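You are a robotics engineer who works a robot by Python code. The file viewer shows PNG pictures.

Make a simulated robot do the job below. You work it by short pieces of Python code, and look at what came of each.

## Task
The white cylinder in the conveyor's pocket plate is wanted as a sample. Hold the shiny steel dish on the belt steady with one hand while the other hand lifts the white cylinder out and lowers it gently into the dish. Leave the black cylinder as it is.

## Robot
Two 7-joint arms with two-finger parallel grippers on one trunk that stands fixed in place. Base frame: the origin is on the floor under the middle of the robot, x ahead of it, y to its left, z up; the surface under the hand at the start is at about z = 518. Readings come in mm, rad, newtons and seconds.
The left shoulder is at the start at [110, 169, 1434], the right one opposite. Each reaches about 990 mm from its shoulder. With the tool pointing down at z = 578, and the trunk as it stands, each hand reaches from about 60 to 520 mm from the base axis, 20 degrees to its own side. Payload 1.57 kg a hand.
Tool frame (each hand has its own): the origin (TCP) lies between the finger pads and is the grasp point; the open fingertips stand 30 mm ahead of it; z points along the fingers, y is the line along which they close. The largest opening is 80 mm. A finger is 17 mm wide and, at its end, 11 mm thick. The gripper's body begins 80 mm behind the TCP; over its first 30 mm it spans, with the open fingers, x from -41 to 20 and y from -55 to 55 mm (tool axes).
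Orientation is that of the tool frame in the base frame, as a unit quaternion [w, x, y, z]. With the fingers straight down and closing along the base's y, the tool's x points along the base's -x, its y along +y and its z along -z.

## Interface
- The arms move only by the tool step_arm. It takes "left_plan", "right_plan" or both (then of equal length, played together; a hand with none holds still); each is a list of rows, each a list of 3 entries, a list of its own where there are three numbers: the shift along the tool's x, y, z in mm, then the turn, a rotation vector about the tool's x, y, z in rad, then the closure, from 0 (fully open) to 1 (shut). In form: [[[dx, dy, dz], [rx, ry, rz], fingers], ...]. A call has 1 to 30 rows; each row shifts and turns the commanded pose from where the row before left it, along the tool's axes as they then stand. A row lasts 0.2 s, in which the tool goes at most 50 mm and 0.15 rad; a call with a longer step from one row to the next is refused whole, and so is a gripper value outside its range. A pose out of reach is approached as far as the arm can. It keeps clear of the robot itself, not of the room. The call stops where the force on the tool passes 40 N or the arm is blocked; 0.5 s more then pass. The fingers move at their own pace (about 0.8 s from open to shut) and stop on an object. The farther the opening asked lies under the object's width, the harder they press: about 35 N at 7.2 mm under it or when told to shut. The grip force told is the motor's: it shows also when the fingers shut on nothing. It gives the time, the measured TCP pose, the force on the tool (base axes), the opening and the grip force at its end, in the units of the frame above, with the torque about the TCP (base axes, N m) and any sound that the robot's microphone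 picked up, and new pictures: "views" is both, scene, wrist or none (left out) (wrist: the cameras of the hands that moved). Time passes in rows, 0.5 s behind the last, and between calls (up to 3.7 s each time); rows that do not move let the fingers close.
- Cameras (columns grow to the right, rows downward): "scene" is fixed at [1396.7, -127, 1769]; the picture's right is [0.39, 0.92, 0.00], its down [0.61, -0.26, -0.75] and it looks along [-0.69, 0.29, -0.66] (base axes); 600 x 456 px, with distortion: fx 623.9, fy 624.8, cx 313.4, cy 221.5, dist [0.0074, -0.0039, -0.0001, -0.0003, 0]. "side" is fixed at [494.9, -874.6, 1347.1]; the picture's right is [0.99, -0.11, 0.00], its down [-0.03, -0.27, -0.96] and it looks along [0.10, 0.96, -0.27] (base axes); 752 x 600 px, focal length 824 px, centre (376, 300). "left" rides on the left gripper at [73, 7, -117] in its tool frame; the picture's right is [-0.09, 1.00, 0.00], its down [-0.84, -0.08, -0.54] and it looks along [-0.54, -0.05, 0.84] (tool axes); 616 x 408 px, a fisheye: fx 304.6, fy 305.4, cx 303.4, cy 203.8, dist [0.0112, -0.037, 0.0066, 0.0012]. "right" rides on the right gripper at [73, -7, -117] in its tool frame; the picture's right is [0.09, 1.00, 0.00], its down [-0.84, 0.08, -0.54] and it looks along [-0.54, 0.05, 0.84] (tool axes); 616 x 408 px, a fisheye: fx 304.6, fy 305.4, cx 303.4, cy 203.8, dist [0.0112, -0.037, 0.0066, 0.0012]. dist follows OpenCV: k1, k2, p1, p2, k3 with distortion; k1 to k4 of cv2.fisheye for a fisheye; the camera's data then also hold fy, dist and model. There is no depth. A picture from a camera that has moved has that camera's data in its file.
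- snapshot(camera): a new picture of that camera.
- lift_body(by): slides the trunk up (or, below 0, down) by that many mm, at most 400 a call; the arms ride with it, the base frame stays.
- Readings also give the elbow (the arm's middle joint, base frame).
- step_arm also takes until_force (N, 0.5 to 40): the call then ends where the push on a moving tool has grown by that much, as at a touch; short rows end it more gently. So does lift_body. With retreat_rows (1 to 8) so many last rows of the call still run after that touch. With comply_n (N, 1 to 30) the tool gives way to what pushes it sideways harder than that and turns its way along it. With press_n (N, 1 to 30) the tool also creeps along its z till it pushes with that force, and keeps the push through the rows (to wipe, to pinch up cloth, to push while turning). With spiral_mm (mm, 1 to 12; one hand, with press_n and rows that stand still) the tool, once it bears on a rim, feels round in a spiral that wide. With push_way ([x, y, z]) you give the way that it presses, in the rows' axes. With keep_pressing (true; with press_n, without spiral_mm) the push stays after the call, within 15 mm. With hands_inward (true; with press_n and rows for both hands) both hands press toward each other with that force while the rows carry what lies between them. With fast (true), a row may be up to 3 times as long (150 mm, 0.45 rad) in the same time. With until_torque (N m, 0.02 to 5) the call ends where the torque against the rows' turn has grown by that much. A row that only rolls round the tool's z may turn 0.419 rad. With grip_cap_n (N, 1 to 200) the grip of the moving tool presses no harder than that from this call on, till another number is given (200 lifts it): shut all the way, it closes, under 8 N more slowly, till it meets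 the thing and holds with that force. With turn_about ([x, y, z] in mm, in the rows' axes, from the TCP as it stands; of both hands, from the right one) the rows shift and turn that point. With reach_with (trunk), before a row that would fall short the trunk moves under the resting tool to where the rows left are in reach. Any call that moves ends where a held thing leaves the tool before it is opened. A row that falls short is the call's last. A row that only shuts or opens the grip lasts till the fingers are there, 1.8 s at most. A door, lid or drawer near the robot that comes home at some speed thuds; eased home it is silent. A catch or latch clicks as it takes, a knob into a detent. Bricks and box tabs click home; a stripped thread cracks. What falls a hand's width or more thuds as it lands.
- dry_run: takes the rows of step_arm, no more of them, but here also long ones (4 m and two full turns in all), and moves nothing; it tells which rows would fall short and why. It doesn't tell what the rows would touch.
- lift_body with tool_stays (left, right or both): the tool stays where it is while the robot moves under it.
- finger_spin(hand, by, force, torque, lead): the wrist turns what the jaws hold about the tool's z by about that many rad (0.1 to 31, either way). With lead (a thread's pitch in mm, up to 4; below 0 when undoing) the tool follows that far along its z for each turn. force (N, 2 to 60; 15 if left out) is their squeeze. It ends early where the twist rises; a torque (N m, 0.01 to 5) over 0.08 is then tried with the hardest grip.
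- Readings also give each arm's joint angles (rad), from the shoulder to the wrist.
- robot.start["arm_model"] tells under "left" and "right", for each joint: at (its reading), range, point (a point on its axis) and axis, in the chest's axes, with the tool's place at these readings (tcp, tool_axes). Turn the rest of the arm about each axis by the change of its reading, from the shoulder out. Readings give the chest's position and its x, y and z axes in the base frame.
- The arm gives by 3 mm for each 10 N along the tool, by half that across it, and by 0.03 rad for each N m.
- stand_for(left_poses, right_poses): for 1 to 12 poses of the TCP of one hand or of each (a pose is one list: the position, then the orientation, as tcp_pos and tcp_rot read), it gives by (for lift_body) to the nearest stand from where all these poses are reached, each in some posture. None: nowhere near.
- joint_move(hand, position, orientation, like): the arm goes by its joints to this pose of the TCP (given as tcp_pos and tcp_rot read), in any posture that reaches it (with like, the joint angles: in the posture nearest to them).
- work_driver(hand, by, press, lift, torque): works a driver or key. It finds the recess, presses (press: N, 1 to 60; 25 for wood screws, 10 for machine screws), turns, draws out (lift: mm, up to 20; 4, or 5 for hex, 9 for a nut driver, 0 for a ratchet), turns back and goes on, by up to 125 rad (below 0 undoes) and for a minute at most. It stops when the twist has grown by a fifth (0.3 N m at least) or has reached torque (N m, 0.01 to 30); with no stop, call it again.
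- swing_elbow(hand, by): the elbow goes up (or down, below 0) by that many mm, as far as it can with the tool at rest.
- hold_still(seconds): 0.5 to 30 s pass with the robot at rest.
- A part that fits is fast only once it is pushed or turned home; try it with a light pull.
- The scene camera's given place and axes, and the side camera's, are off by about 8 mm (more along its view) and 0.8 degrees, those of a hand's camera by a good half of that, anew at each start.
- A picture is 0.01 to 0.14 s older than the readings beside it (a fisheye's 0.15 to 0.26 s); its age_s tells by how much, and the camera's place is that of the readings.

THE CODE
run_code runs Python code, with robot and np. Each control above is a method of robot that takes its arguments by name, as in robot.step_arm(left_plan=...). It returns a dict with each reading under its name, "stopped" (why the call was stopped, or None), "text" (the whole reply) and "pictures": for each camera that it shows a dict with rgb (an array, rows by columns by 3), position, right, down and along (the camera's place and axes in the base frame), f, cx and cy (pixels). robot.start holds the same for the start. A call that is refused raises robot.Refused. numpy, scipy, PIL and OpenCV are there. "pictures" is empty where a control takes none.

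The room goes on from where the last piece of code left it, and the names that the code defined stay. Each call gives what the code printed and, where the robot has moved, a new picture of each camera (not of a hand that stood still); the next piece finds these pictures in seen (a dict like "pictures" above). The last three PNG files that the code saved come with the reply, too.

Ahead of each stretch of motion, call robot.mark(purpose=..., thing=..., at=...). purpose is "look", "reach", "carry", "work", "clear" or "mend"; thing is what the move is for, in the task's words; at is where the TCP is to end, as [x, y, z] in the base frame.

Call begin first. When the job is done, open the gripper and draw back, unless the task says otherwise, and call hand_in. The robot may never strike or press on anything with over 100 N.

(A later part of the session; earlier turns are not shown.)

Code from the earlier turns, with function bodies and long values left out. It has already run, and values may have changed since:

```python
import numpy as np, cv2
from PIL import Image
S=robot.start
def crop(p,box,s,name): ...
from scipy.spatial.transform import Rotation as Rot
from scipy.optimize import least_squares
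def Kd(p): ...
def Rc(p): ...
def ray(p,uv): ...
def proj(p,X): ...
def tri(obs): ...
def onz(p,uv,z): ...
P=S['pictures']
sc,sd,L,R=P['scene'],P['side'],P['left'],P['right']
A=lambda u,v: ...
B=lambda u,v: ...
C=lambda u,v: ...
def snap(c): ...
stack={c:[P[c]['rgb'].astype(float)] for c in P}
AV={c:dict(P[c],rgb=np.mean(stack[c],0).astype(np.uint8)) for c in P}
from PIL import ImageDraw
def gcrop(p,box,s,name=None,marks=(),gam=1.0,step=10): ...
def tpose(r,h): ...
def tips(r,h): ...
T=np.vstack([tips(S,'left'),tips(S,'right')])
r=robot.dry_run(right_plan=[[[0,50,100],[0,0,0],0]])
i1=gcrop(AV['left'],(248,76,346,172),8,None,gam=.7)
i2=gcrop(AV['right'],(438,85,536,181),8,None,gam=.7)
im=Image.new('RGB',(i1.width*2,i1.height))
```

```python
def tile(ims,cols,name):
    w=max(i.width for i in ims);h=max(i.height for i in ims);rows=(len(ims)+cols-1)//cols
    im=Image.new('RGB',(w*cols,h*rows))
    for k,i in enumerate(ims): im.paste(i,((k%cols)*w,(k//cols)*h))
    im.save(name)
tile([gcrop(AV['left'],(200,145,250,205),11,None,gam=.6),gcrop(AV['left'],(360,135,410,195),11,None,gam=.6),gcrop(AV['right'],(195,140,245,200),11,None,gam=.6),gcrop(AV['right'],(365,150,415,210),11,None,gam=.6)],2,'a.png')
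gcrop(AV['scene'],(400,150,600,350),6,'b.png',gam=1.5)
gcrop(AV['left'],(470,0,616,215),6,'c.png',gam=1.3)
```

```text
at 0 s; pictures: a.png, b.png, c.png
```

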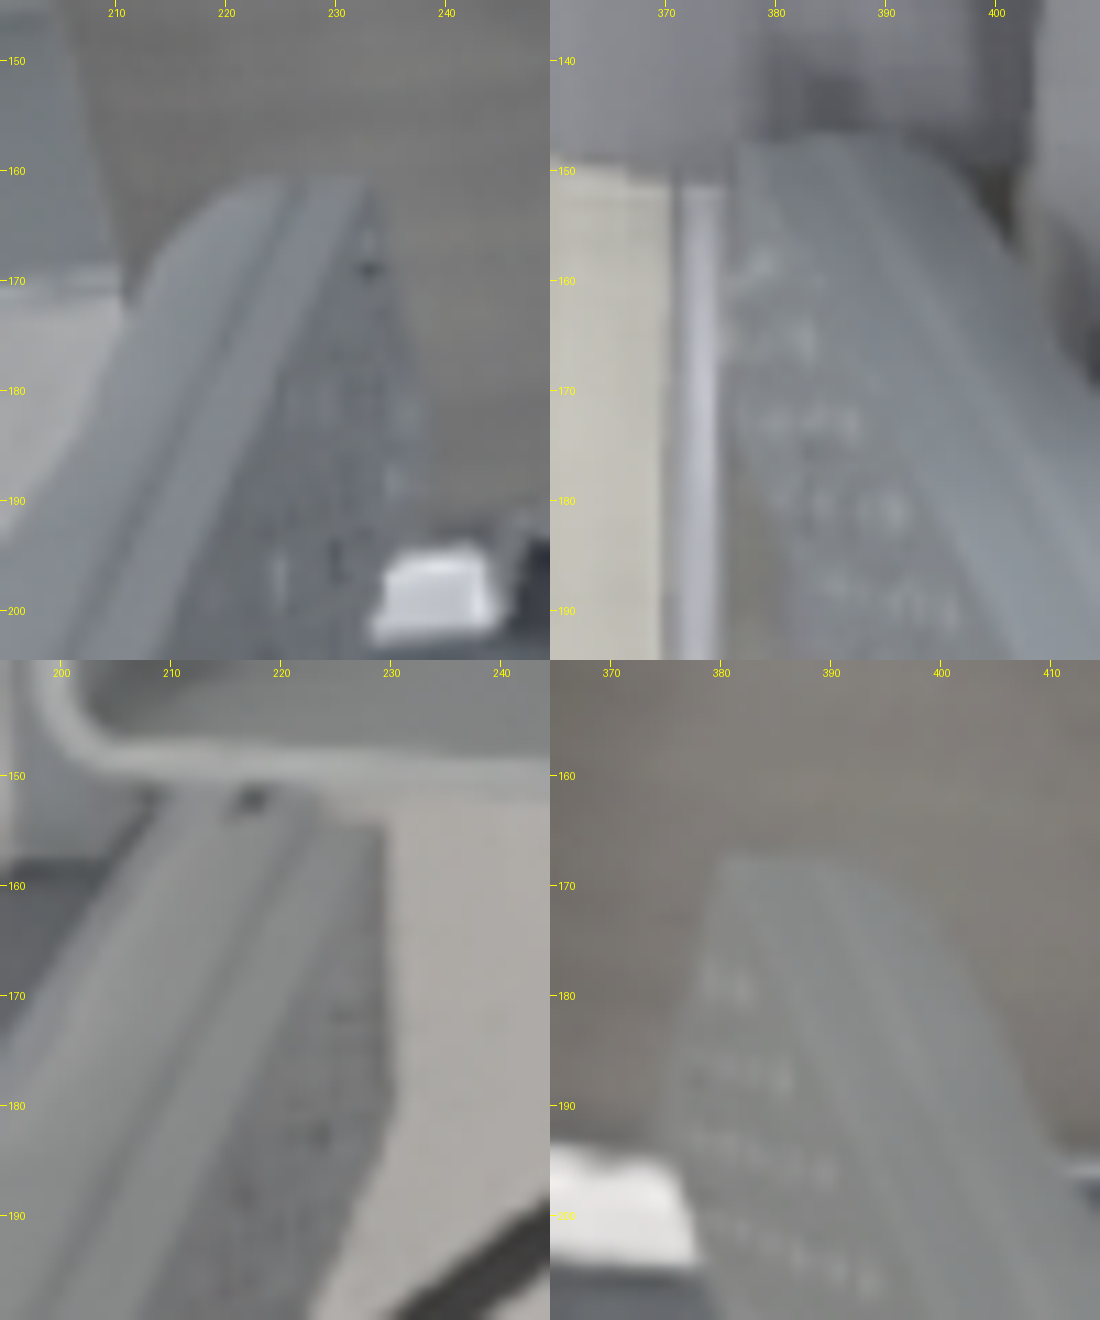

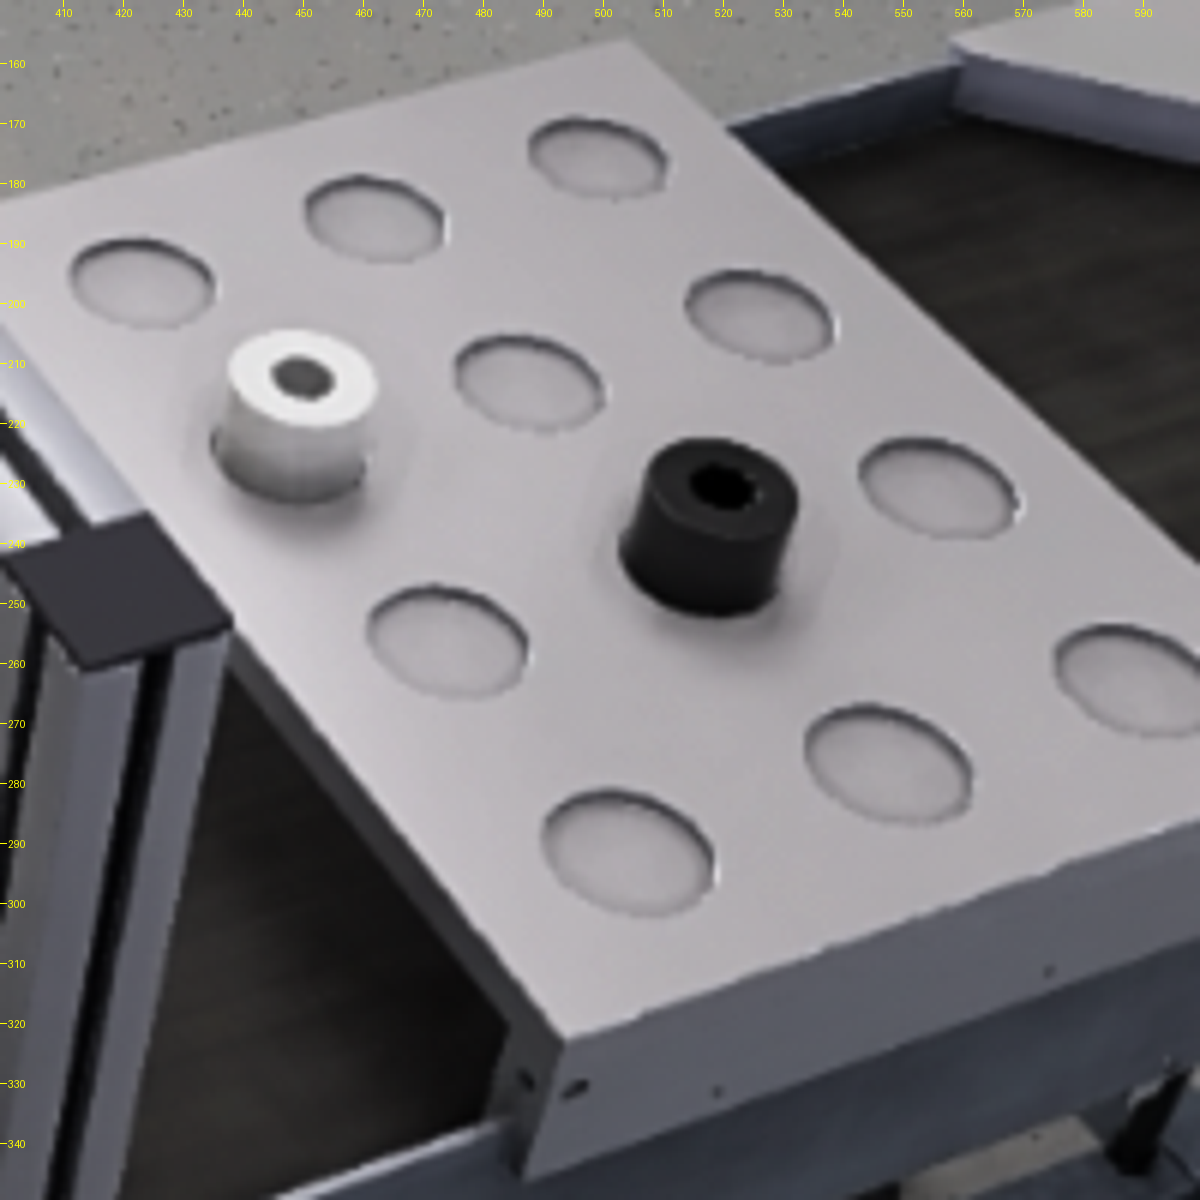

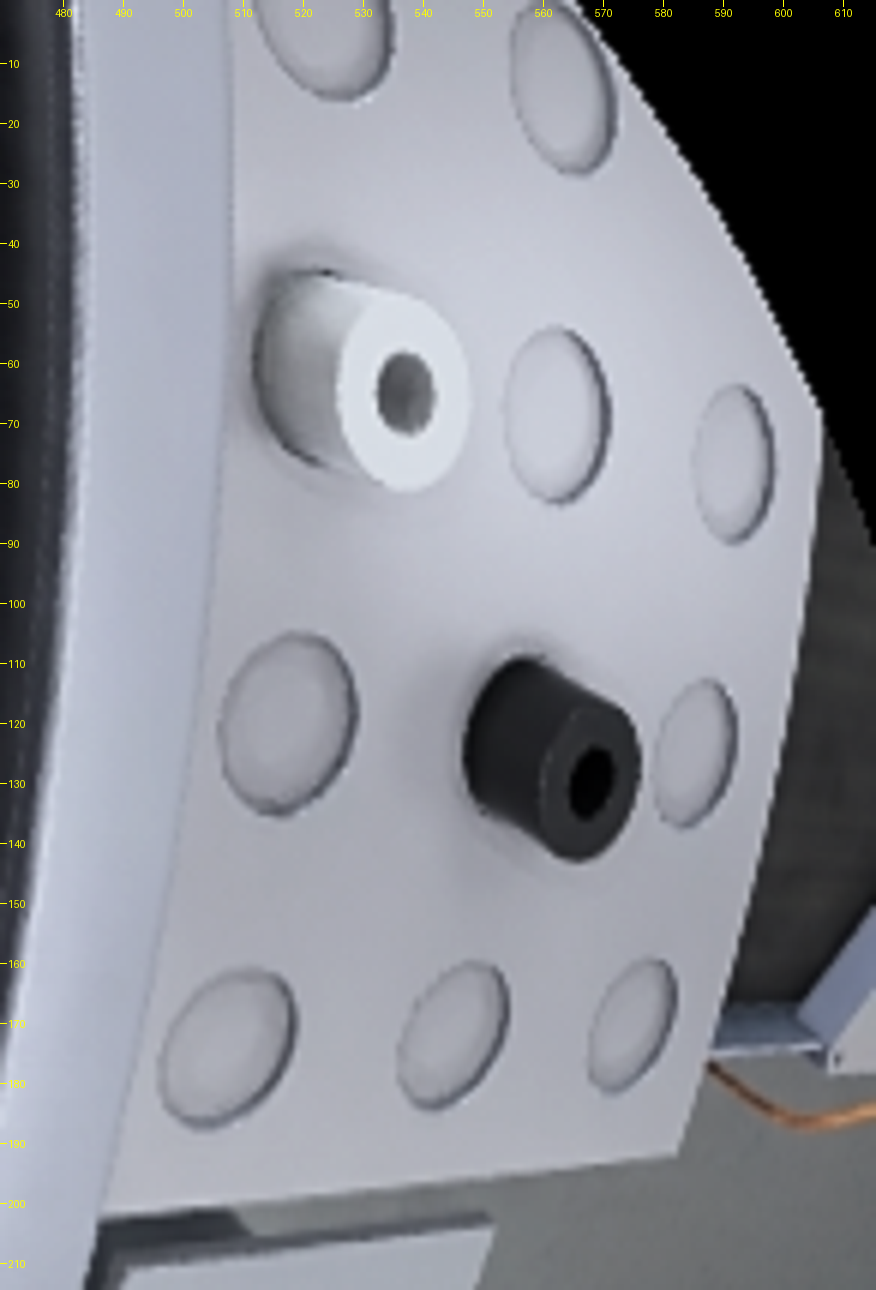

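```python
gcrop(AV['side'],(245,275,505,385),6,'a.png',gam=1.5)
gcrop(AV['right'],(440,170,616,400),6,'b.png',gam=.9)
gcrop(AV['side'],(500,330,690,520),6,'c.png',gam=.9)
```

```text
at 0 s; pictures: a.png, b.png, c.png
```

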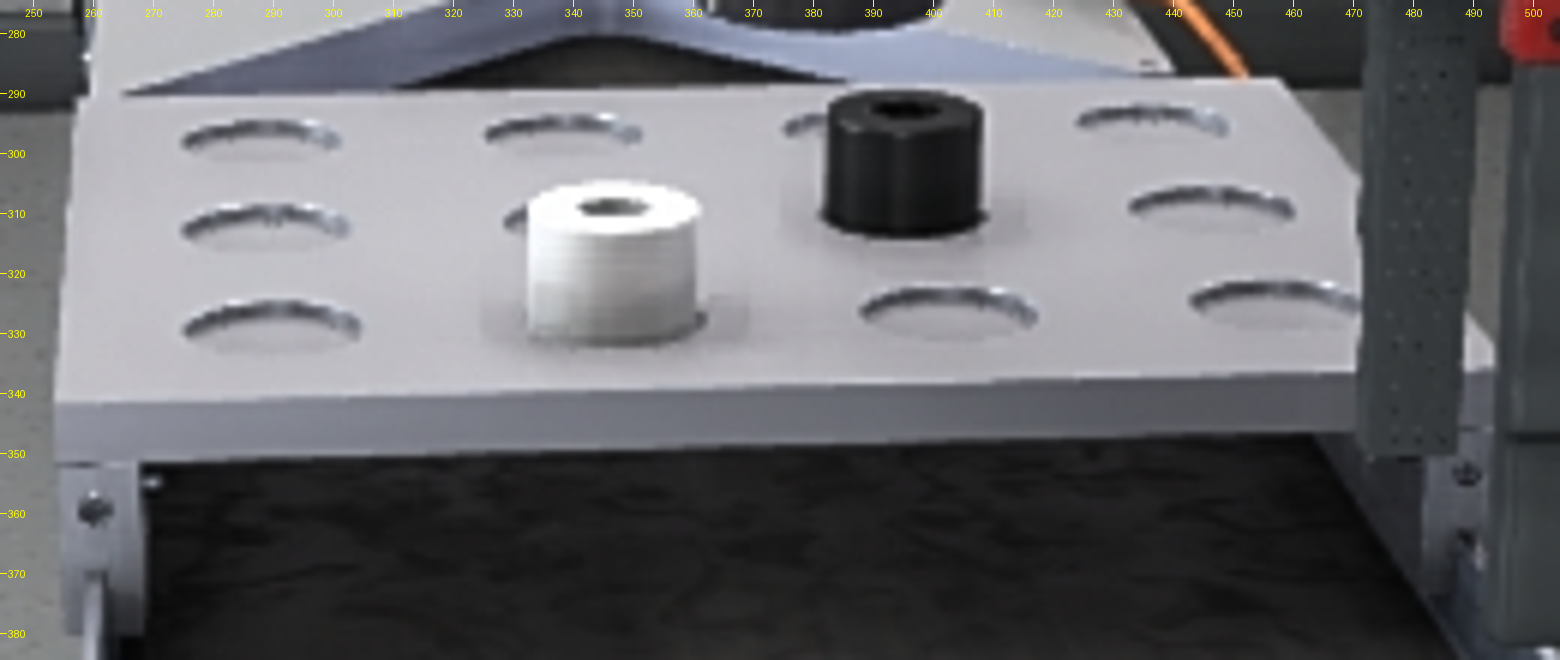

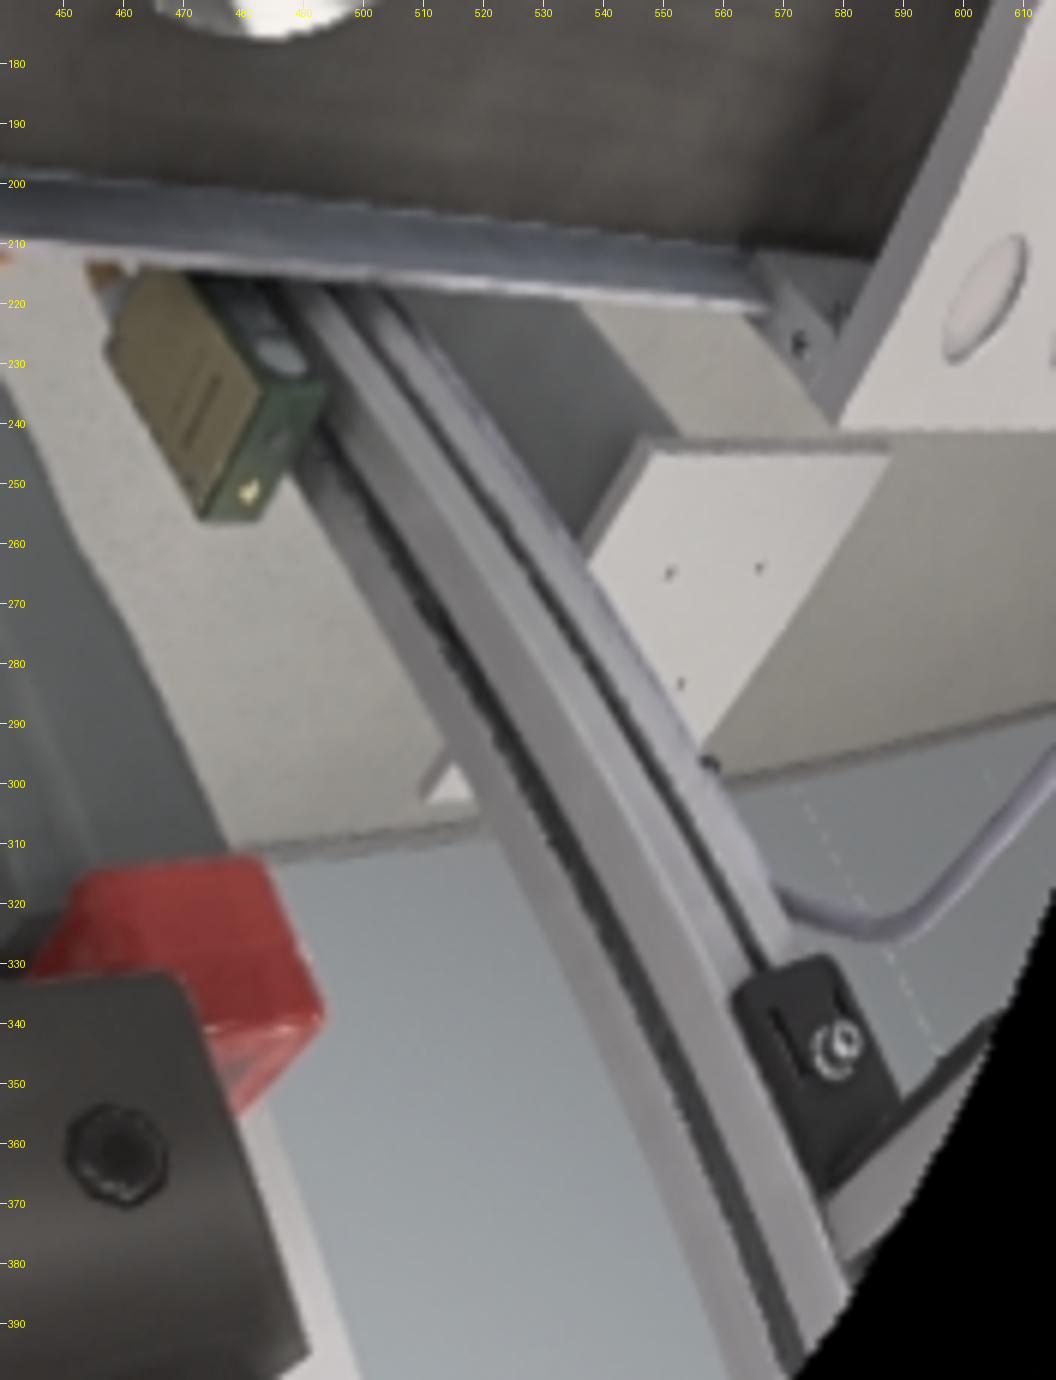

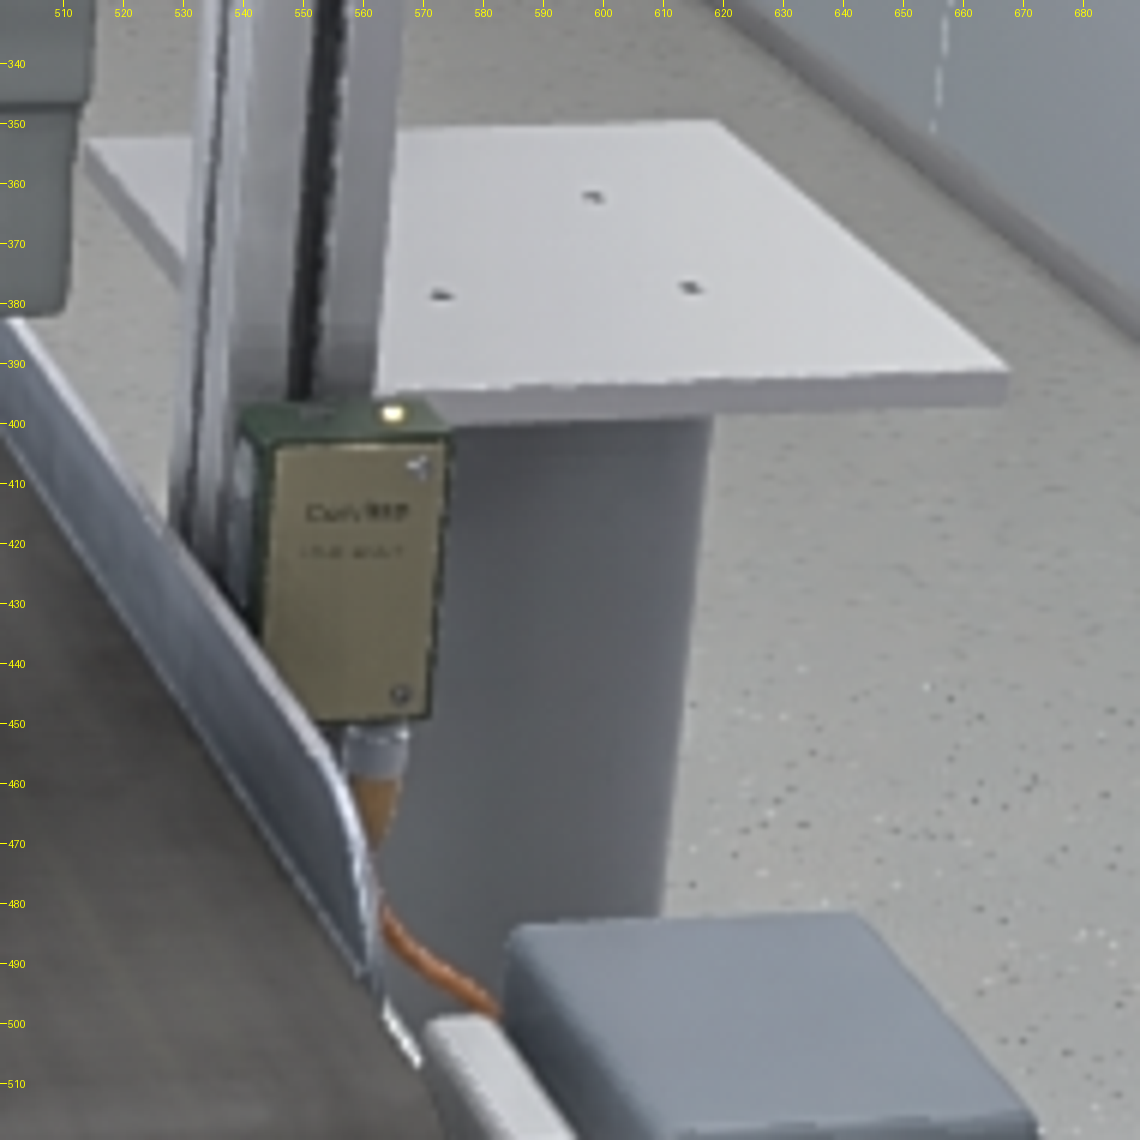

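```python
def cp(box,s,pts,off=(0,0)): return [(box[0]+(u-off[0])/s-.5,box[1]+(v-off[1])/s-.5) for u,v in pts]
CAMS=['scene','side','left','right']
PIC={'sc0':('scene',sc),'sd0':('side',sd),'L0':('left',L),'R0':('right',R)}
def corr(p,o):
    Rm=Rc(p); Rn=(Rm.T@Rot.from_rotvec(o[3:]*1e-3).as_matrix()).T
    return dict(p,position=p['position']+Rm.T@o[:3],right=Rn[0],down=Rn[1],along=Rn[2])
OBS=[]  # (pic,name,uv,sigma)
def add(pic,box,s,d,sig=.4,off=(0,0)):
    for n,uv in d.items(): OBS.append((pic,n,cp(box,s,[uv],off)[0],sig))
add('sc0',(400,150),6,dict(p11=(142,283),p12=(375,219),p13=(598,158),p22=(529,383),p23=(760,316),p31=(448,642),p33=(939,488),p41=(628,853),p42=(888,765),p43=(1140,681),white=(302,378),black=(722,487),c41=(563,1042),c13=(628,38)))
add('L0',(470,0),6,dict(p12=(563,86),p22=(557,415),p23=(734,464),p31=(288,724),p33=(695,753),p41=(228,1049),p42=(453,1035),p43=(632,1026),white=(405,393),black=(591,782),c43=(679,1156),t1=(494,1226)))
add('sd0',(245,275),6,dict(p11=(272,327),p12=(266,228),p13=(261,140),p23=(563,134),p31=(949,313),p41=(1277,305),p42=(1212,209),p43=(1152,124),white=(613,207),black=(905,109),c13=(76,96),c43=(1280,77)))
add('R0',(440,170),6,dict(p41=(985,298),led=(249,491),h1=(670,573),h2=(759,568),h3=(681,684),t1=(892,455),c41=(835,430)),.5)
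add('sd0',(500,330),6,dict(led=(392,413),h1=(441,295),h3=(690,288),h4=(593,197),t1=(84,140),t2=(719,121)),.5)
for n,uv in dict(h1=C(828,695),h2=C(894,684),h3=C(803,765),h4=C(868,753),led=C(320,691),s1=C(340,258),s2=C(344,351)).items(): OBS.append(('L0',n,uv,.6))
for n,uv in dict(led=A(417,873),s1=A(214,257),s2=A(227,276)).items(): OBS.append(('sc0',n,uv,.6))
for n,uv in dict(s1=B(429,261),s2=B(475,260)).items(): OBS.append(('sd0',n,uv,.5))
OBS=[o for o in OBS if o[1]!='t2']
KN=[] # known points
def kn(pic,r,h,tp,uv,sig):
    p,Rm=tpose(r,h); KN.append((pic,p+Rm@np.array(tp,float),uv,sig))
for tp,uv in zip([(8.5,-40,30),(-8.5,-40,30),(8.5,40,30),(-8.5,40,30)],[(232.8,160.3),(238.5,187),(376.5,147.3),(375.5,174)]): kn('L0',S,'left',tp,uv,.8 if tp[0]>0 else 1.5)
for tp,uv in zip([(8.5,-40,30),(-8.5,-40,30),(8.5,40,30),(-8.5,40,30)],[(229.6,154.2),(230.5,181),(380,167.2),(373.8,193.5)]): kn('R0',S,'right',tp,uv,.8 if tp[0]>0 else 1.5)
kn('sd0',S,'right',(0,-51,30),(502,382),.8);kn('sd0',S,'right',(0,40,30),(479,350.8),.8)
kn('sd0',S,'left',(0,-51,30),(408,236),1.);kn('sd0',S,'left',(8.5,40,30),(391,222),1.)
kn('sc0',S,'left',(-8.5,-45.5,30),(278.2,191.3),.8);kn('sc0',S,'left',(-8.5,45.5,30),(331.2,178.2),1.)
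kn('sc0',S,'right',(-8.5,-45.5,30),(119,299.3),.8);kn('sc0',S,'right',(-8.5,45.5,30),(179.5,282.5),.8)
CIR=[] # (pic,circle,uvs,sigma)
CIR.append(('sd0','rim',cp((395,405),10,[(80,280),(130,200),(220,145),(380,110),(560,105),(700,125),(860,182),(950,245),(990,320),(960,385),(870,450),(720,488),(590,498),(450,490),(300,460),(200,415),(100,340)]),1.))
CIR.append(('sc0','rim',cp((265,292),11,[(98,400),(130,295),(200,195),(300,138),(460,100),(620,130),(720,180),(795,250),(848,390),(830,490),(770,580),(620,675),(480,700),(350,682),(220,615),(135,520)]),1.))
CIR.append(('L0','rim',cp((248,76),8,[(62,370),(88,255),(160,163),(260,100),(385,74),(520,105),(640,187),(700,285),(719,385),(700,490),(645,580),(560,655),(385,700),(250,670),(130,585),(80,490)]),1.))
CIR.append(('R0','rim',cp((438,85),8,[(903,430),(915,340),(960,230),(1040,140),(1145,75),(1240,52),(1340,75),(1420,150),(1470,250),(1482,340),(1465,450),(1420,555),(1350,640),(1265,700),(1160,735),(1060,715),(985,670),(925,570)],(784,0)),1.))
CIR.append(('L0','flo',cp((248,76),8,[(145,340),(205,185),(645,340),(600,460),(390,572),(260,530),(170,430)]),1.5))
CIR.append(('R0','flo',cp((438,85),8,[(1240,100),(1325,280),(1300,430),(1230,515),(1100,582),(980,560)],(784,0)),1.5))
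CIR.append(('sc0','flo',cp((265,292),11,[(192,480),(260,360),(400,305),(500,295),(650,335),(735,410),(762,500)]),1.5))
CIR.append(('sd0','flo',cp((395,405),10,[(280,415),(400,378),(550,375),(700,398),(800,440)]),1.5))
C0={'rim':[714,150,856,60],'flo':[714,150,820,47]}
SAME=[('rim','flo')]
th=np.linspace(0,2*np.pi,181)
def circ(c): return np.stack([c[0]+c[3]*np.cos(th),c[1]+c[3]*np.sin(th),c[2]+0*th],1)
def cdist(poly,uvs):
    out=[];a=poly[:-1];b=poly[1:];d=b-a
    for q in np.array(uvs):
        t=np.clip(((q-a)*d).sum(1)/(d*d).sum(1),0,1);e=q-(a+t[:,None]*d);n=np.linalg.norm(e,axis=1);i=n.argmin()
        out.append(n[i]*np.sign(d[i,0]*e[i,1]-d[i,1]*e[i,0]))
    return np.array(out)
def BA(verbose=True):
    global OFF,PTS,CS,COV
    names=sorted({o[1] for o in OBS if sum(q[1]==o[1] for q in OBS)>1});cn=list(C0)
    x0=np.concatenate([np.zeros(24)]+[tri([(PIC[o[0]][1],o[2]) for o in OBS if o[1]==n])[0] for n in names]+[np.array(C0[c],float) for c in cn])
    def un(x):
        return {c:x[6*i:6*i+6] for i,c in enumerate(CAMS)},{n:x[24+3*i:27+3*i] for i,n in enumerate(names)},{c:x[24+3*len(names)+4*i:][:4] for i,c in enumerate(cn)}
    def f(x,show=False):
        off,pts,cs=un(x);pc={k:corr(p,off[c]) for k,(c,p) in PIC.items()};r=[]
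        for c in CAMS: r+=list(off[c]/(np.array([5,5,9,9,9,9]) if c in('scene','side') else np.array([3,3,4,5,5,5])))
        for pic,n,uv,s in OBS:
            if n in pts:
                e=(proj(pc[pic],pts[n])[0]-uv)/s;r+=list(e)
                if show and abs(e).max()>2: print(pic,n,(e*s).round(1))
        for pic,X,uv,s in KN:
            e=(proj(pc[pic],X)[0]-uv)/s;r+=list(e)
            if show and abs(e).max()>1.5: print('kn',pic,X.round(),(e*s).round(1))
        for pic,c,uvs,s in CIR:
            e=cdist(proj(pc[pic],circ(cs[c])),uvs);r+=list(e/s)
            if show: print(pic,c,'rms',round(e.std(),2),round(e.mean(),2))
        for a,b in SAME: r+=list((cs[a][:2]-cs[b][:2])/.2)
        pz=np.array([pts[n][2] for n in names if n[0] in 'pc']);r+=list((pz-pz.mean())/.5)
        return np.array(r)
    s=least_squares(f,x0,loss='soft_l1');OFF,PTS,CS=un(s.x)
    sg=un(np.sqrt(np.diag(np.linalg.inv(s.jac.T@s.jac))))
    if verbose:
        f(s.x,True)
        for c in OFF: print(c,OFF[c].round(1))
        for n in PTS: print(n,PTS[n].round(1),sg[1][n].round(1))
        for n in CS: print(n,CS[n].round(1),sg[2][n].round(1))
BA()
def cam(c,p): return corr(p,OFF[c])
```

```text
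R0 h3 [-15.2   1.8]
sd0 rim rms 0.26 0.08
sc0 rim rms 0.26 0.05
L0 rim rms 0.22 -0.07
R0 rim rms 0.32 -0.0
L0 flo rms 0.49 -0.27
R0 flo rms 0.31 0.17
sc0 flo rms 0.45 0.24
sd0 flo rms 0.63 -0.16
scene [  0.2  -1.2   4.3  -5.8   3.1 -12.1]
side [  3.3  -4.8   2.7  -3.3  12.  -11.1]
left [-2.9  3.1 -5.7  0.5  2.5  3.6]
right [ 2.8 -0.9  1.1 -5.7 -1.2  0.9]
black [710.7 608.7 934.7] [1.3 2.2 1.5]
c13 [449.  765.8 899.7] [1.9 3.2 1.6]
c41 [866.1 447.6 899.8] [1.3 1.7 1.5]
c43 [866.1 769.1 899.5] [1.9 3.7 1.6]
h1 [1120.8  733.7  699.2] [3.3 5.3 3.6]
h2 [1121.4  828.4  698.6] [ 6.8 10.2  7.4]
h3 [1214.5  735.6  698.2] [4.1 6.4 3.9]
h4 [1214.   827.5  699.5] [4.  6.6 4. ]
led [904.7 201.9 884.6] [1.1 1.1 1.3]
p11 [511.5 509.1 899.7] [1.4 2.1 1.5]
p12 [511.2 608.7 899.7] [1.5 2.3 1.5]
p13 [510.7 708.5 899.7] [1.7 2.8 1.6]
p22 [611.2 608.8 899.6] [1.5 2.3 1.6]
p23 [610.9 708.4 899.7] [1.6 2.7 1.6]
p31 [711.1 509.3 899.6] [1.2 1.8 1.5]
p33 [710.  709.  899.6] [1.6 2.7 1.6]
p41 [810.5 509.8 899.6] [1.2 1.7 1.5]
p42 [810.2 609.  899.6] [1.4 2.1 1.5]
p43 [810.  709.7 899.5] [1.6 2.6 1.6]
s1 [ 619.8  196.8 1101.2] [0.6 0.5 0.9]
s2 [ 640.8  196.6 1101.8] [0.6 0.5 1. ]
t1 [1038.3  906.5  699.5] [3.5 6.8 4.2]
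white [611.5 509.  934.5] [1.2 1.8 1.4]
rim [722.1 151.1 860.2  62.2] [0.8 0.8 1.  0.3]
flo [722.1 151.1 824.   50. ] [0.8 0.9 1.7 0.9]
at 0 s; pictures: none, as the robot has not moved
```

```python
OBS=[o for o in OBS if not(o[0]=='R0' and o[1]=='h3')]; OBS.append(('R0','h4',cp((440,170),6,[(681,684)])[0],.5))
BA(False);print(PTS['white'],CS)
csc,csd,cL,cR=cam('scene',AV['scene']),cam('side',AV['side']),cam('left',AV['left']),cam('right',AV['right'])
def onp(p,uv,ax,val):
    o,d=ray(p,uv);return (o+d*(val-o[ax])/d[ax]).round(1)
b6=lambda u,v:cp((400,150),6,[(u,v)])[0]
print('post corners',tri([(csc,b6(87,665)),(csd,B(1047,69))]),tri([(csc,b6(0,553)),(csd,B(962,70))]))
for uv in [b6(87,665),b6(232,620),b6(150,512),b6(0,553)]: print(onz(csc,uv,1175))
cs4=lambda u,v:cp((160,150),4,[(u,v)])[0]
for uv in [cs4(100,172),cs4(103,291),cs4(800,165),cs4(800,290),cs4(783,345),cs4(820,465),cs4(880,520),cs4(820,310)]: print('side y=226',onp(csd,uv,1,226),' y=200',onp(csd,uv,1,200))
# belt
for uv in [(508,409),(560,492)]: print('belt edge',[onp(csd,uv,0,x) for x in (845,850,855)])
print('white dia',np.linalg.norm(onz(csd,cp((245,275),6,[(527,207)])[0],934.5)-onz(csd,cp((245,275),6,[(700,207)])[0],934.5)))
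# arm model
AM=S['arm_model']
def Rx(a,t): return Rot.from_rotvec(np.array(a,float)*t).as_matrix()
for h in AM:
    m=AM[h];pt=np.array(m['point']);ax=np.array(m['axis']);ax/=np.linalg.norm(ax,axis=1)[:,None];q=m['at']
    print(h,np.linalg.norm(np.diff(pt,axis=0),axis=1).round(1))
    d2=np.cross(ax[1],ax[2]);d2/=np.linalg.norm(d2);print(' d2',d2.round(3),'p3-p2',((pt[2]-pt[1])@d2).round(1),((pt[2]-pt[1])@np.cross(ax[2],d2)).round(1),((pt[2]-pt[1])@ax[2]).round(1))
    d3=np.cross(ax[2],ax[3]);d3/=np.linalg.norm(d3);print(' d3',d3.round(3),'p4-p3',((pt[3]-pt[2])@d3).round(1),((pt[3]-pt[2])@np.cross(ax[3],d3)).round(1),((pt[3]-pt[2])@ax[3]).round(1))
    print(' p5-p4',((pt[4]-pt[3])@ax[4]).round(1))
```

```text
[611.61627939 508.92977251 934.42983219] {'rim': array([722.08418649, 151.01838367, 860.18929257,  62.19018524]), 'flo': array([722.07418515, 151.0453232 , 823.97685407,  49.96165562])}
post corners (array([ 909.1,  225.4, 1181.3]), [0.2, 0.2]) (array([ 869.1,  225.4, 1180.6]), [0.6, 0.6])
[ 903.9  228.9 1175. ]
[ 903.6  266.4 1175. ]
[ 865.5  267.2 1175. ]
[ 864.8  228.1 1175. ]
side y=226 [ 374.6  226.  1183.5]  y=200 [ 377.5  200.  1187.5]
side y=226 [ 373.6  226.  1144. ]  y=200 [ 376.5  200.  1148.9]
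side y=226 [ 604.7  226.  1185. ]  y=200 [ 602.2  200.  1189. ]
side y=226 [ 605.1  226.  1142.6]  y=200 [ 602.5  200.  1147.5]
side y=226 [ 599.4  226.  1123.7]  y=200 [ 597.   200.  1129.1]
side y=226 [ 612.5  226.  1081.5]  y=200 [ 609.8  200.  1087.9]
side y=226 [ 633.6  226.  1061.6]  y=200 [ 630.4  200.  1068.5]
side y=226 [ 611.9  226.  1135.6]  y=200 [ 609.2  200.  1140.8]
belt edge [array([845. , 281.5, 835.5]), array([850. , 298.1, 828. ]), array([855. , 314.7, 820.6])]
belt edge [array([845. ,  33.1, 829.8]), array([850. ,  46.2, 822.3]), array([855. ,  59.2, 814.8])]
white dia 50.514552358701636
left [172.5 111.3 229.3  57.6 144.   60. ]
 d2 [-0.626 -0.695 -0.354] p3-p2 -107.6 28.4 0.0
 d3 [ 0.958 -0.22   0.183] p4-p3 227.4 29.5 0.0
 p5-p4 -57.6
right [176.  113.6 230.3  57.5 150.3  60. ]
 d2 [ 0.898 -0.377  0.227] p3-p2 112.0 -19.1 -0.1
 d3 [-0.943 -0.28  -0.178] p4-p3 -230.3 -4.2 0.0
 p5-p4 57.5
at 0 s; pictures: none, as the robot has not moved
```

```python
def build(h):
    m=AM[h];pt=np.array(m['point']);ax=np.array(m['axis']);ax=ax/np.linalg.norm(ax,axis=1)[:,None];q=np.array(m['at']);l=57.6
    J=[(0,pt[0])];dn=np.array([0.0036,0.0003,-1.]);p=pt[0]+84.6*dn;d=dn
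    for i in range(3):
        J.append((1,p));d=Rx(ax[1],q[1])@d;p=p+l*d
    for i in range(2):
        J.append((2,p));d=Rx(ax[2],q[2])@d;p=p+l*d
    for i in range(4):
        J.append((3,p));d=Rx(ax[3],q[3])@d;p=p+l*d
    J.append((4,p));p=p+54.5*d
    for i in range(3):
        J.append((5,p));d=Rx(ax[5],q[5])@d;p=p+(l if i<2 else 60)*d
    J.append((6,p));print(h,'err',(p-pt[6]).round(1),(J[9][1]-pt[3]).round(1))
    return dict(J=J,ax=ax,q0=q,tcp=np.array(m['tcp']),Rt=np.array(m['tool_axes']).T,rng=np.array(m['range']))
ARM={h:build(h) for h in AM}
def rod(a,t):
    c,s=np.cos(t),np.sin(t);K=np.array([[0,-a[2],a[1]],[a[2],0,-a[0]],[-a[1],a[0],0]]);return np.eye(3)+s*K+(1-c)*K@K
CH=np.array(S['chest axes']).T
def fk(h,q,chest=None,CHm=None):
    a=ARM[h];Rm=CH.copy() if CHm is None else CHm;t=np.array(S['chest position'] if chest is None else chest,float);pts=[];axs=[]
    Rj=[rod(a['ax'][j],q[j]-a['q0'][j]) for j in range(7)]
    for j,p in a['J']:
        w=Rm@p+t;pts.append(w);axs.append(Rm@a['ax'][j]);Rm=Rm@Rj[j];t=w-Rm@p
    return np.array(pts),np.array(axs),Rm@a['tcp']+t,Rm@a['Rt']
for h in AM:
    pts,axs,p,Rm=fk(h,S[h+'_joint angles']);print(h,p.round(1),S[h+'_tcp_pos'],pts[9].round(),S[h+'_elbow'],Rm.round(3))
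RAD=np.array([60,55,55,55,50,50,50,50,50,50,46,44,44,44,40.])
def overlay(p,name,qs,s=2):
    im=Image.fromarray(p['rgb']);im=im.resize((im.width*s,im.height*s));d=ImageDraw.Draw(im)
    for h,q in qs.items():
        pts,axs,t,Rm=fk(h,q)
        for X,r in zip(pts,RAD):
            u=(proj(p,X)[0]+.5)*s;rr=r*p['f']/((X-p['position'])@p['along'])*s;d.ellipse([u[0]-rr,u[1]-rr,u[0]+rr,u[1]+rr],outline='lime' if h=='left' else 'cyan')
    im.save(name)
qs={h:S[h+'_joint angles'] for h in AM}
overlay(csd,'a.png',qs);overlay(csc,'b.png',qs)
```

```text
left err [0.2 0.1 0.4] [0.1 0.1 0.4]
right err [ 0.2 -0.1  0.4] [ 0.1 -0.1  0.4]
left [ 651.2  168.8 1178.8] [655.0, 168.6, 1175.5] [ 470.  234. 1394.] [472.7, 236.7, 1396.6] [[-1.     0.002  0.005]
 [ 0.002  1.    -0.   ]
 [-0.005 -0.    -1.   ]]
right [ 700.  -104.8 1091.5] [706.3, -104.5, 1088.9] [ 514. -162. 1351.] [514.5, -162.0, 1348.9] [[-1.    -0.001 -0.002]
 [-0.001  1.    -0.002]
 [ 0.002 -0.002 -1.   ]]
at 0 s; pictures: a.png, b.png
```

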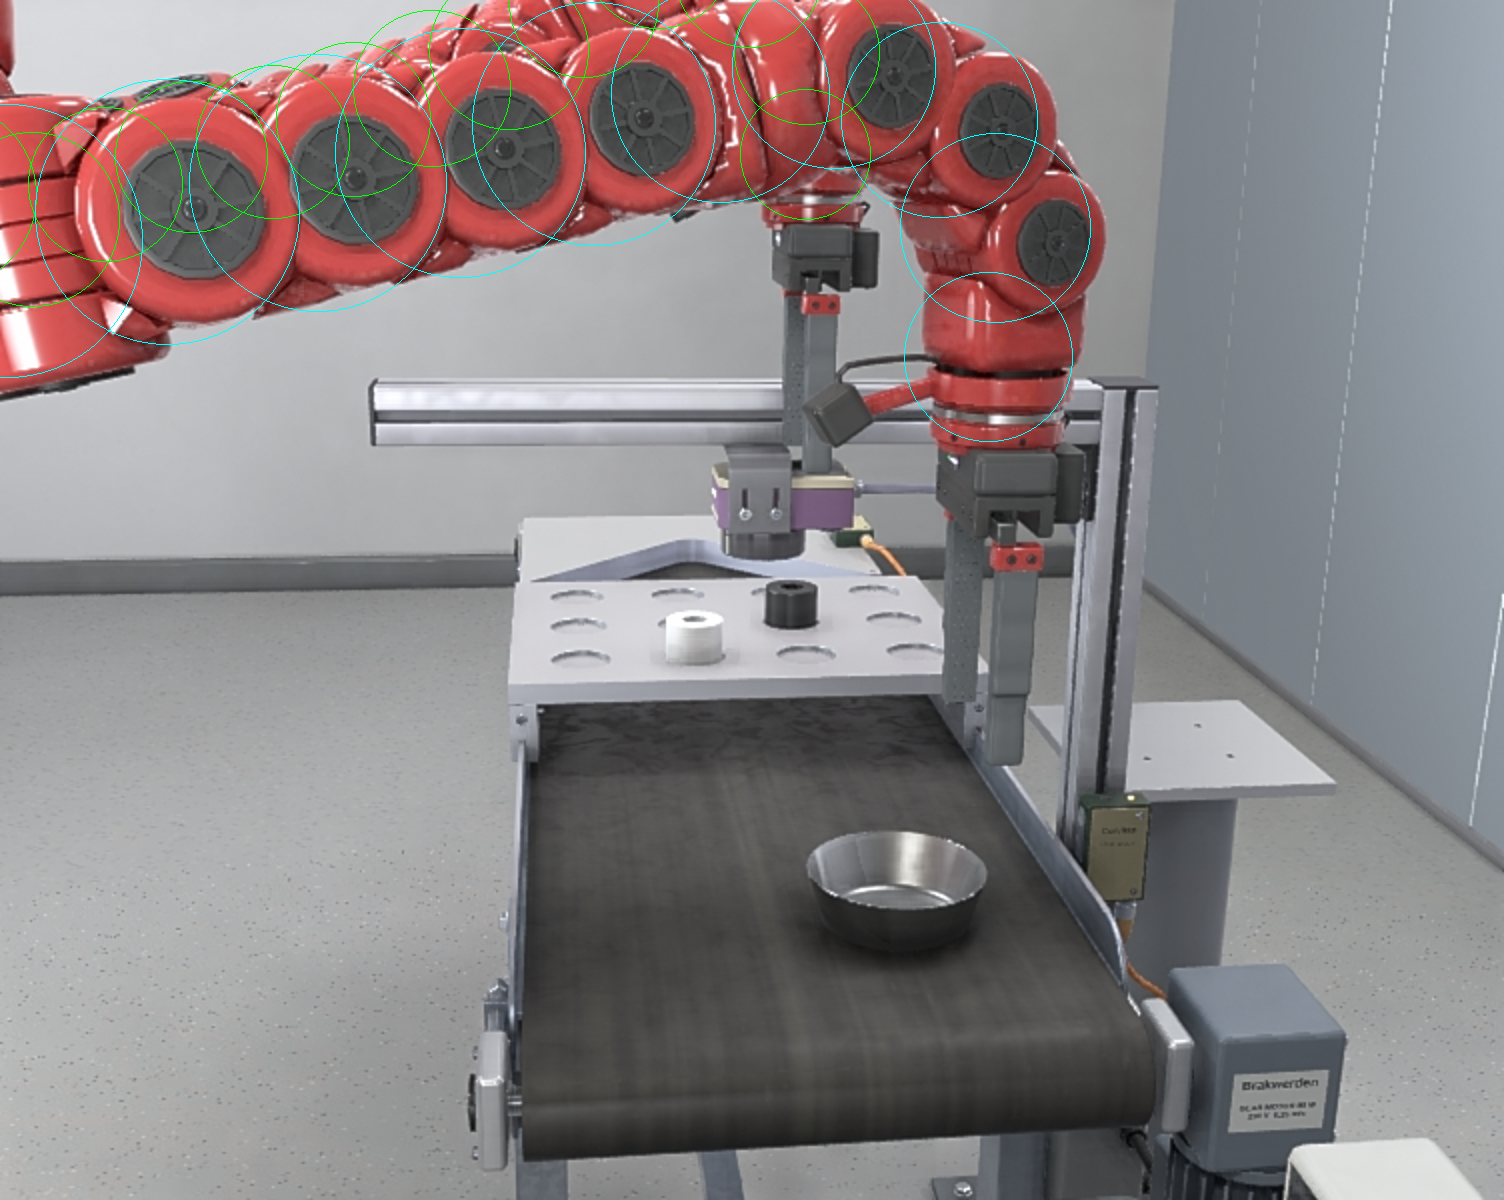

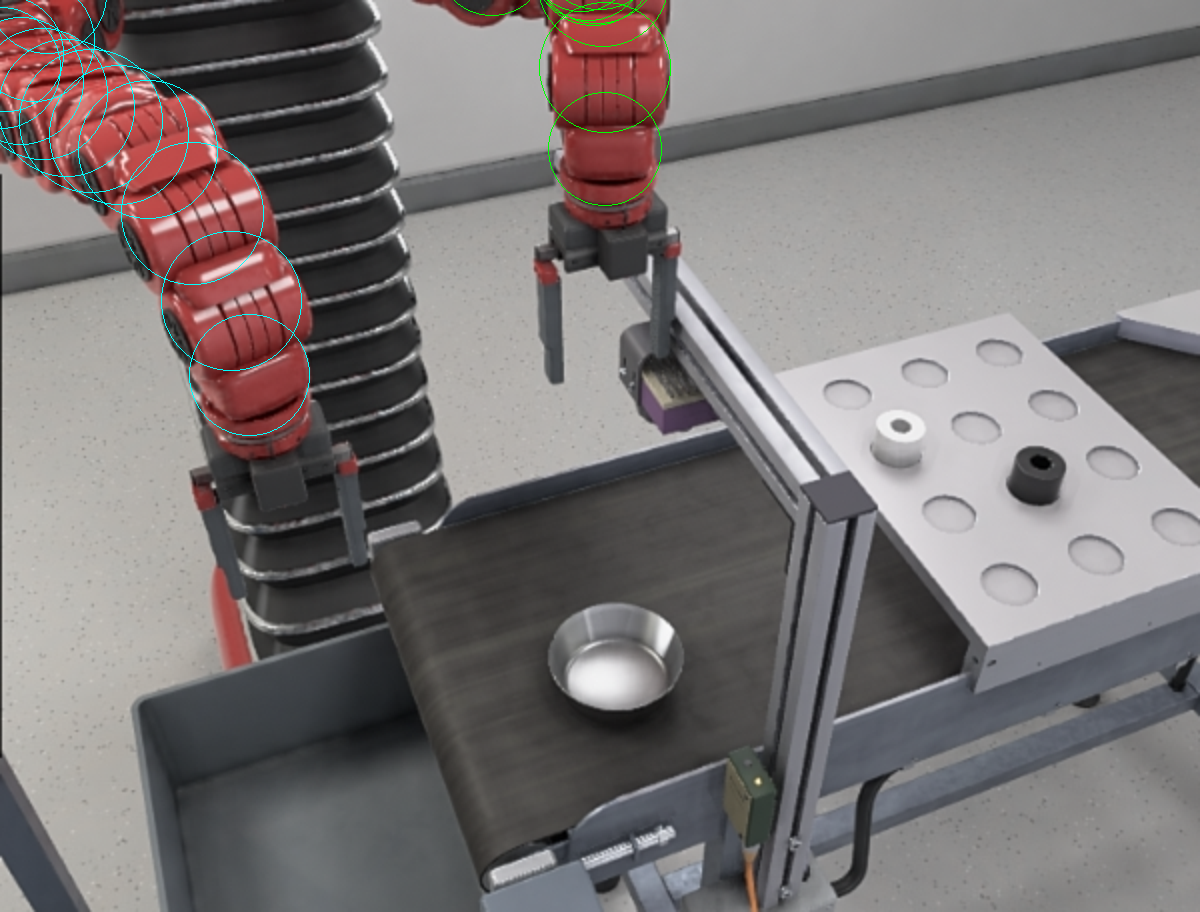

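```python
from scipy.spatial import cKDTree
def boxpts(lo,hi,st=4):
    g=[np.linspace(a,b,max(2,int(np.ceil((b-a)/st))+1)) for a,b in zip(lo,hi)]
    X=np.stack(np.meshgrid(*g,indexing='ij'),-1).reshape(-1,3)
    return X[(np.isclose(X,lo)|np.isclose(X,hi)).any(1)]
def handpts(h,gap,part='all'):
    g=gap/2;F=[];Bd=[]
    for s in(-1,1):
        for lo,hi in [((-8.5,g,-5),(8.5,g+11,30)),((-9,g,-68),(9,g+15,-5)),((-11,g,-90),(11,g+17,-68))]:
            X=boxpts(lo,hi,3);X[:,1]*=s;F.append(X)
    Bd.append(boxpts((-20,-47,-125),(20,47,-80),6));Bd.append(boxpts((-41,-16,-122),(-20,16,-82),6))
    cy=7 if h=='left' else -7
    Bd.append(boxpts((60,cy-20,-148),(100,cy+20,-107),6));Bd.append(boxpts((30,-10,-160),(80,10,-125),6))
    for z in np.arange(-215,-119,8): Bd.append(np.stack([38*np.cos(th[::5]),38*np.sin(th[::5]),z+0*th[::5]],1))
    return np.vstack(F if part=='f' else Bd if part=='b' else F+Bd)
BOX={'beam':((372,224,1140),(910,268,1185)),'post':((868,224,700),(910,268,1185)),'gcam':((595,194,1082),(690,290,1141)),'lens':((605,215,1058),(662,275,1085)),'cable':((690,235,1075),(870,260,1115)),
 'plate':((448,446,840),(867,770,900)),'belt':((440,-30,700),(875,1500,821)),'rail1':((445,30,800),(470,1500,852)),'rail2':((848,30,800),(870,1500,852)),'sensor':((870,190,820),(915,225,888)),'black':((685,583,900),(736,634,935))}
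def bdist(X,b):
    lo,hi=np.array(b[0]),np.array(b[1]);d=np.maximum(lo-X,X-hi);return np.linalg.norm(np.maximum(d,0),axis=1)+np.minimum(d.max(1),0)
DC=np.array([722.1,151.0,860.2]);DR=62.2;SL=np.radians(18.6)
def leftR(yaw,pitch):
    return Rx([0,0,1],np.radians(yaw))@Rx([0,1,0],-np.radians(pitch))@np.diag([-1.,1,-1])
def rightpose(az,lean,depth=17,flip=False):
    a=np.radians(az);rad=np.array([np.cos(a),np.sin(a),0]);tan=np.array([np.sin(a),-np.cos(a),0]) # tan: toward -x at az=-90
    up=rad*np.sin(SL)+np.array([0,0,np.cos(SL)]);n=rad*np.cos(SL)-np.array([0,0,np.sin(SL)])
    l=np.radians(lean);back=up*np.cos(l)+tan*np.sin(l);z=-back;y=n if flip else -n;x=np.cross(y,z)
    rim=DC+rad*(DR-.8);tip=rim-up*depth-tan*depth*np.tan(l)/2
    return tip+30*back,np.stack([x,y,z],1)
def leftpose(axis_pt,yaw,pitch,beyond=12):
    Rm=leftR(yaw,pitch);return np.array(axis_pt,float)-Rm[:,2]*(30-beyond),Rm
def W(X,pose): return X@pose[1].T+pose[0]
def ik(h,pose,chest_z,q0,wq=0.3):
    ch=np.array([4.9,.5,chest_z]);rg=ARM[h]['rng']
    def f(q):
        _,_,p,Rm=fk(h,q,ch);return np.concatenate([p-pose[0],200*Rot.from_matrix(Rm@pose[1].T).as_rotvec(),wq*(q-q0)*np.array([1,3,2,4,1,3,1])])
    s=least_squares(f,np.clip(q0,rg[:,0]+1e-3,rg[:,1]-1e-3),bounds=(rg[:,0],rg[:,1]),max_nfev=60)
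    return s.x,np.linalg.norm(s.fun[:6])
qR0=np.array(S['right_joint angles']);qL0=np.array(S['left_joint angles'])
Lf,Lb=handpts('left',57,'f'),handpts('left',57,'b');Rf,Rb=handpts('right',3,'f'),handpts('right',3,'b')
for az,lean in [(-120,0),(-110,0),(-100,10),(-90,20),(-80,20),(-70,25),(-60,30),(-60,35),(-50,40),(-45,45)]:
    rp=rightpose(az,lean);t=cKDTree(W(np.vstack([Rf,Rb]),rp))
    out=[]
    for yaw in (0,-15,-30):
        lp=leftpose((722,154,848),yaw,48)
        out.append((round(t.query(W(Lf,lp))[0].min()),round(t.query(W(Lb,lp))[0].min())))
    print(az,lean,out,[round(ik('right',rp,cz,qR0)[1]) for cz in (1000,1050,1100,1150)])
```

```text
-120 0 [(0, 1), (4, 26), (7, 47)] [0, 0, 0, 0]
-110 0 [(1, 15), (7, 40), (6, 54)] [0, 0, 0, 0]
-100 10 [(6, 25), (7, 40), (5, 52)] [0, 0, 0, 0]
-90 20 [(7, 20), (6, 31), (5, 46)] [0, 0, 0, 0]
-80 20 [(6, 27), (5, 41), (11, 57)] [0, 0, 0, 0]
-70 25 [(5, 28), (8, 45), (17, 62)] [0, 0, 0, 0]
-60 30 [(5, 33), (14, 52), (23, 70)] [0, 0, 0, 0]
-60 35 [(5, 29), (14, 48), (23, 67)] [0, 0, 0, 0]
-50 40 [(11, 39), (20, 59), (28, 78)] [0, 0, 0, 0]
-45 45 [(14, 45), (23, 64), (30, 83)] [0, 0, 0, 0]
at 0 s; pictures: none, as the robot has not moved
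```

```python
RAD=np.array([60,58,58,58,56,56,56,55,54,53,50,50,50,48,42.])
def clear(h,q,cz,gap=80,skip=()):
    pts,axs,p,Rm=fk(h,q,np.array([4.9,.5,cz]));mid=(pts[1:]+pts[:-1])/2;X=np.vstack([pts,mid]);r=np.concatenate([RAD,(RAD[1:]+RAD[:-1])/2])
    Hh=W(HP[h] if gap==80 else handpts(h,gap)[::3],(p,Rm));o={}
    for n,b in BOX.items():
        if n in skip: continue
        o[n]=min((bdist(X,b)-r).min(),bdist(Hh,b).min())
    return o
HP={h:handpts(h,80)[::3] for h in AM}
def worst(o,k=2): return [(n,round(v)) for n,v in sorted(o.items(),key=lambda t:t[1])[:k]]
def family(h,pose,cz,n=10):
    rg=ARM[h]['rng'];out=[];rs=np.random.RandomState(0);q00=np.array(S[h+'_joint angles'])
    for q1 in np.linspace(-1.2,1.8,n):
        q0=q00.copy();q0[0]=q1;q0[2]=-q1*.5;q0[3]=.2;q0[4]=0;q0[6]=0
        q,e=ik(h,pose,cz,q0,.05)
        if e<2 and not any(np.abs(q-o).max()<.1 for o in out): out.append(q)
    return out
np.set_printoptions(suppress=True,precision=2,linewidth=170)
poses={'pick':leftpose((611.5,509,922),0,48),'lift':leftpose((611.5,470,960),0,48),'under':leftpose((690,260,905),-15,48),'above':leftpose((722,155,905),-25,48),'place':leftpose((722,154,848),-25,48)}
for cz in (980,1050):
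  for n,ps in poses.items():
    print(cz,n)
    for q in family('left',ps,cz,6):
        o=clear('left',q,cz,skip=('plate','belt'));print('   ',q,fk('left',q,np.array([4.9,.5,cz]))[0][9].round(),worst(o))
```

```text
980 pick
    [ 1.58  0.44 -0.58  0.33  0.17 -0.68 -0.37] [314. 439. 949.] [('black', 63), ('rail1', 79)]
980 lift
    [ 1.64  0.49 -0.63  0.32  0.25 -0.68 -0.22] [309. 430. 982.] [('black', 88), ('rail1', 118)]
980 under
980 above
    [-0.37  0.4   0.63  0.37  1.27 -0.64 -0.13] [420. 269. 935.] [('lens', -19), ('gcam', -12)]
    [-0.26  0.4   0.55  0.39  1.23 -0.65 -0.07] [428. 277. 931.] [('lens', -19), ('gcam', -12)]
980 place
    [-0.29  0.33  0.63  0.4   1.37 -0.58 -0.06] [407. 287. 895.] [('rail1', 4), ('lens', 19)]
    [ 0.12  0.35  0.19  0.47  0.89 -0.68 -0.03] [442. 278. 865.] [('rail1', -39), ('lens', 19)]
1050 pick
    [ 0.32  0.36  0.63  0.35  1.46 -0.6  -0.33] [283. 446. 969.] [('black', 63), ('rail1', 79)]
    [ 0.56  0.36  0.43  0.4   1.3  -0.63 -0.23] [289. 465. 956.] [('black', 63), ('rail1', 79)]
1050 lift
    [ 0.38  0.38  0.58  0.4   1.47 -0.63 -0.13] [289. 445. 991.] [('black', 89), ('rail1', 117)]
1050 under
    [ 0.02  0.31  0.62  0.45  1.48 -0.57  0.05] [358. 358. 956.] [('lens', 15), ('gcam', 21)]
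    [ 0.34  0.32  0.21  0.5   1.   -0.68  0.04] [396. 347. 922.] [('lens', 15), ('gcam', 21)]
1050 above
    [-0.28  0.32  0.63  0.4   1.38 -0.57 -0.06] [403. 291. 956.] [('lens', -19), ('gcam', -12)]
    [ 0.15  0.33  0.15  0.48  0.83 -0.68 -0.06] [440. 275. 922.] [('lens', -19), ('gcam', -12)]
    [ 0.61  0.3  -0.63  0.44 -0.56 -0.68 -0.7 ] [420. 159. 954.] [('lens', -19), ('gcam', -11)]
1050 place
    [-0.22  0.26  0.6   0.42  1.36 -0.52 -0.05] [392. 299. 917.] [('lens', 19), ('rail1', 31)]
    [ 0.24  0.28 -0.01  0.5   0.52 -0.68 -0.23] [429. 242. 869.] [('rail1', -29), ('lens', 19)]
    [ 0.5   0.26 -0.56  0.47 -0.51 -0.67 -0.78] [415. 147. 910.] [('rail1', 11), ('lens', 19)]
    [ 0.57  0.25 -0.63  0.45 -0.61 -0.65 -0.82] [410. 143. 920.] [('lens', 19), ('rail1', 22)]
at 0 s; pictures: none, as the robot has not moved
```

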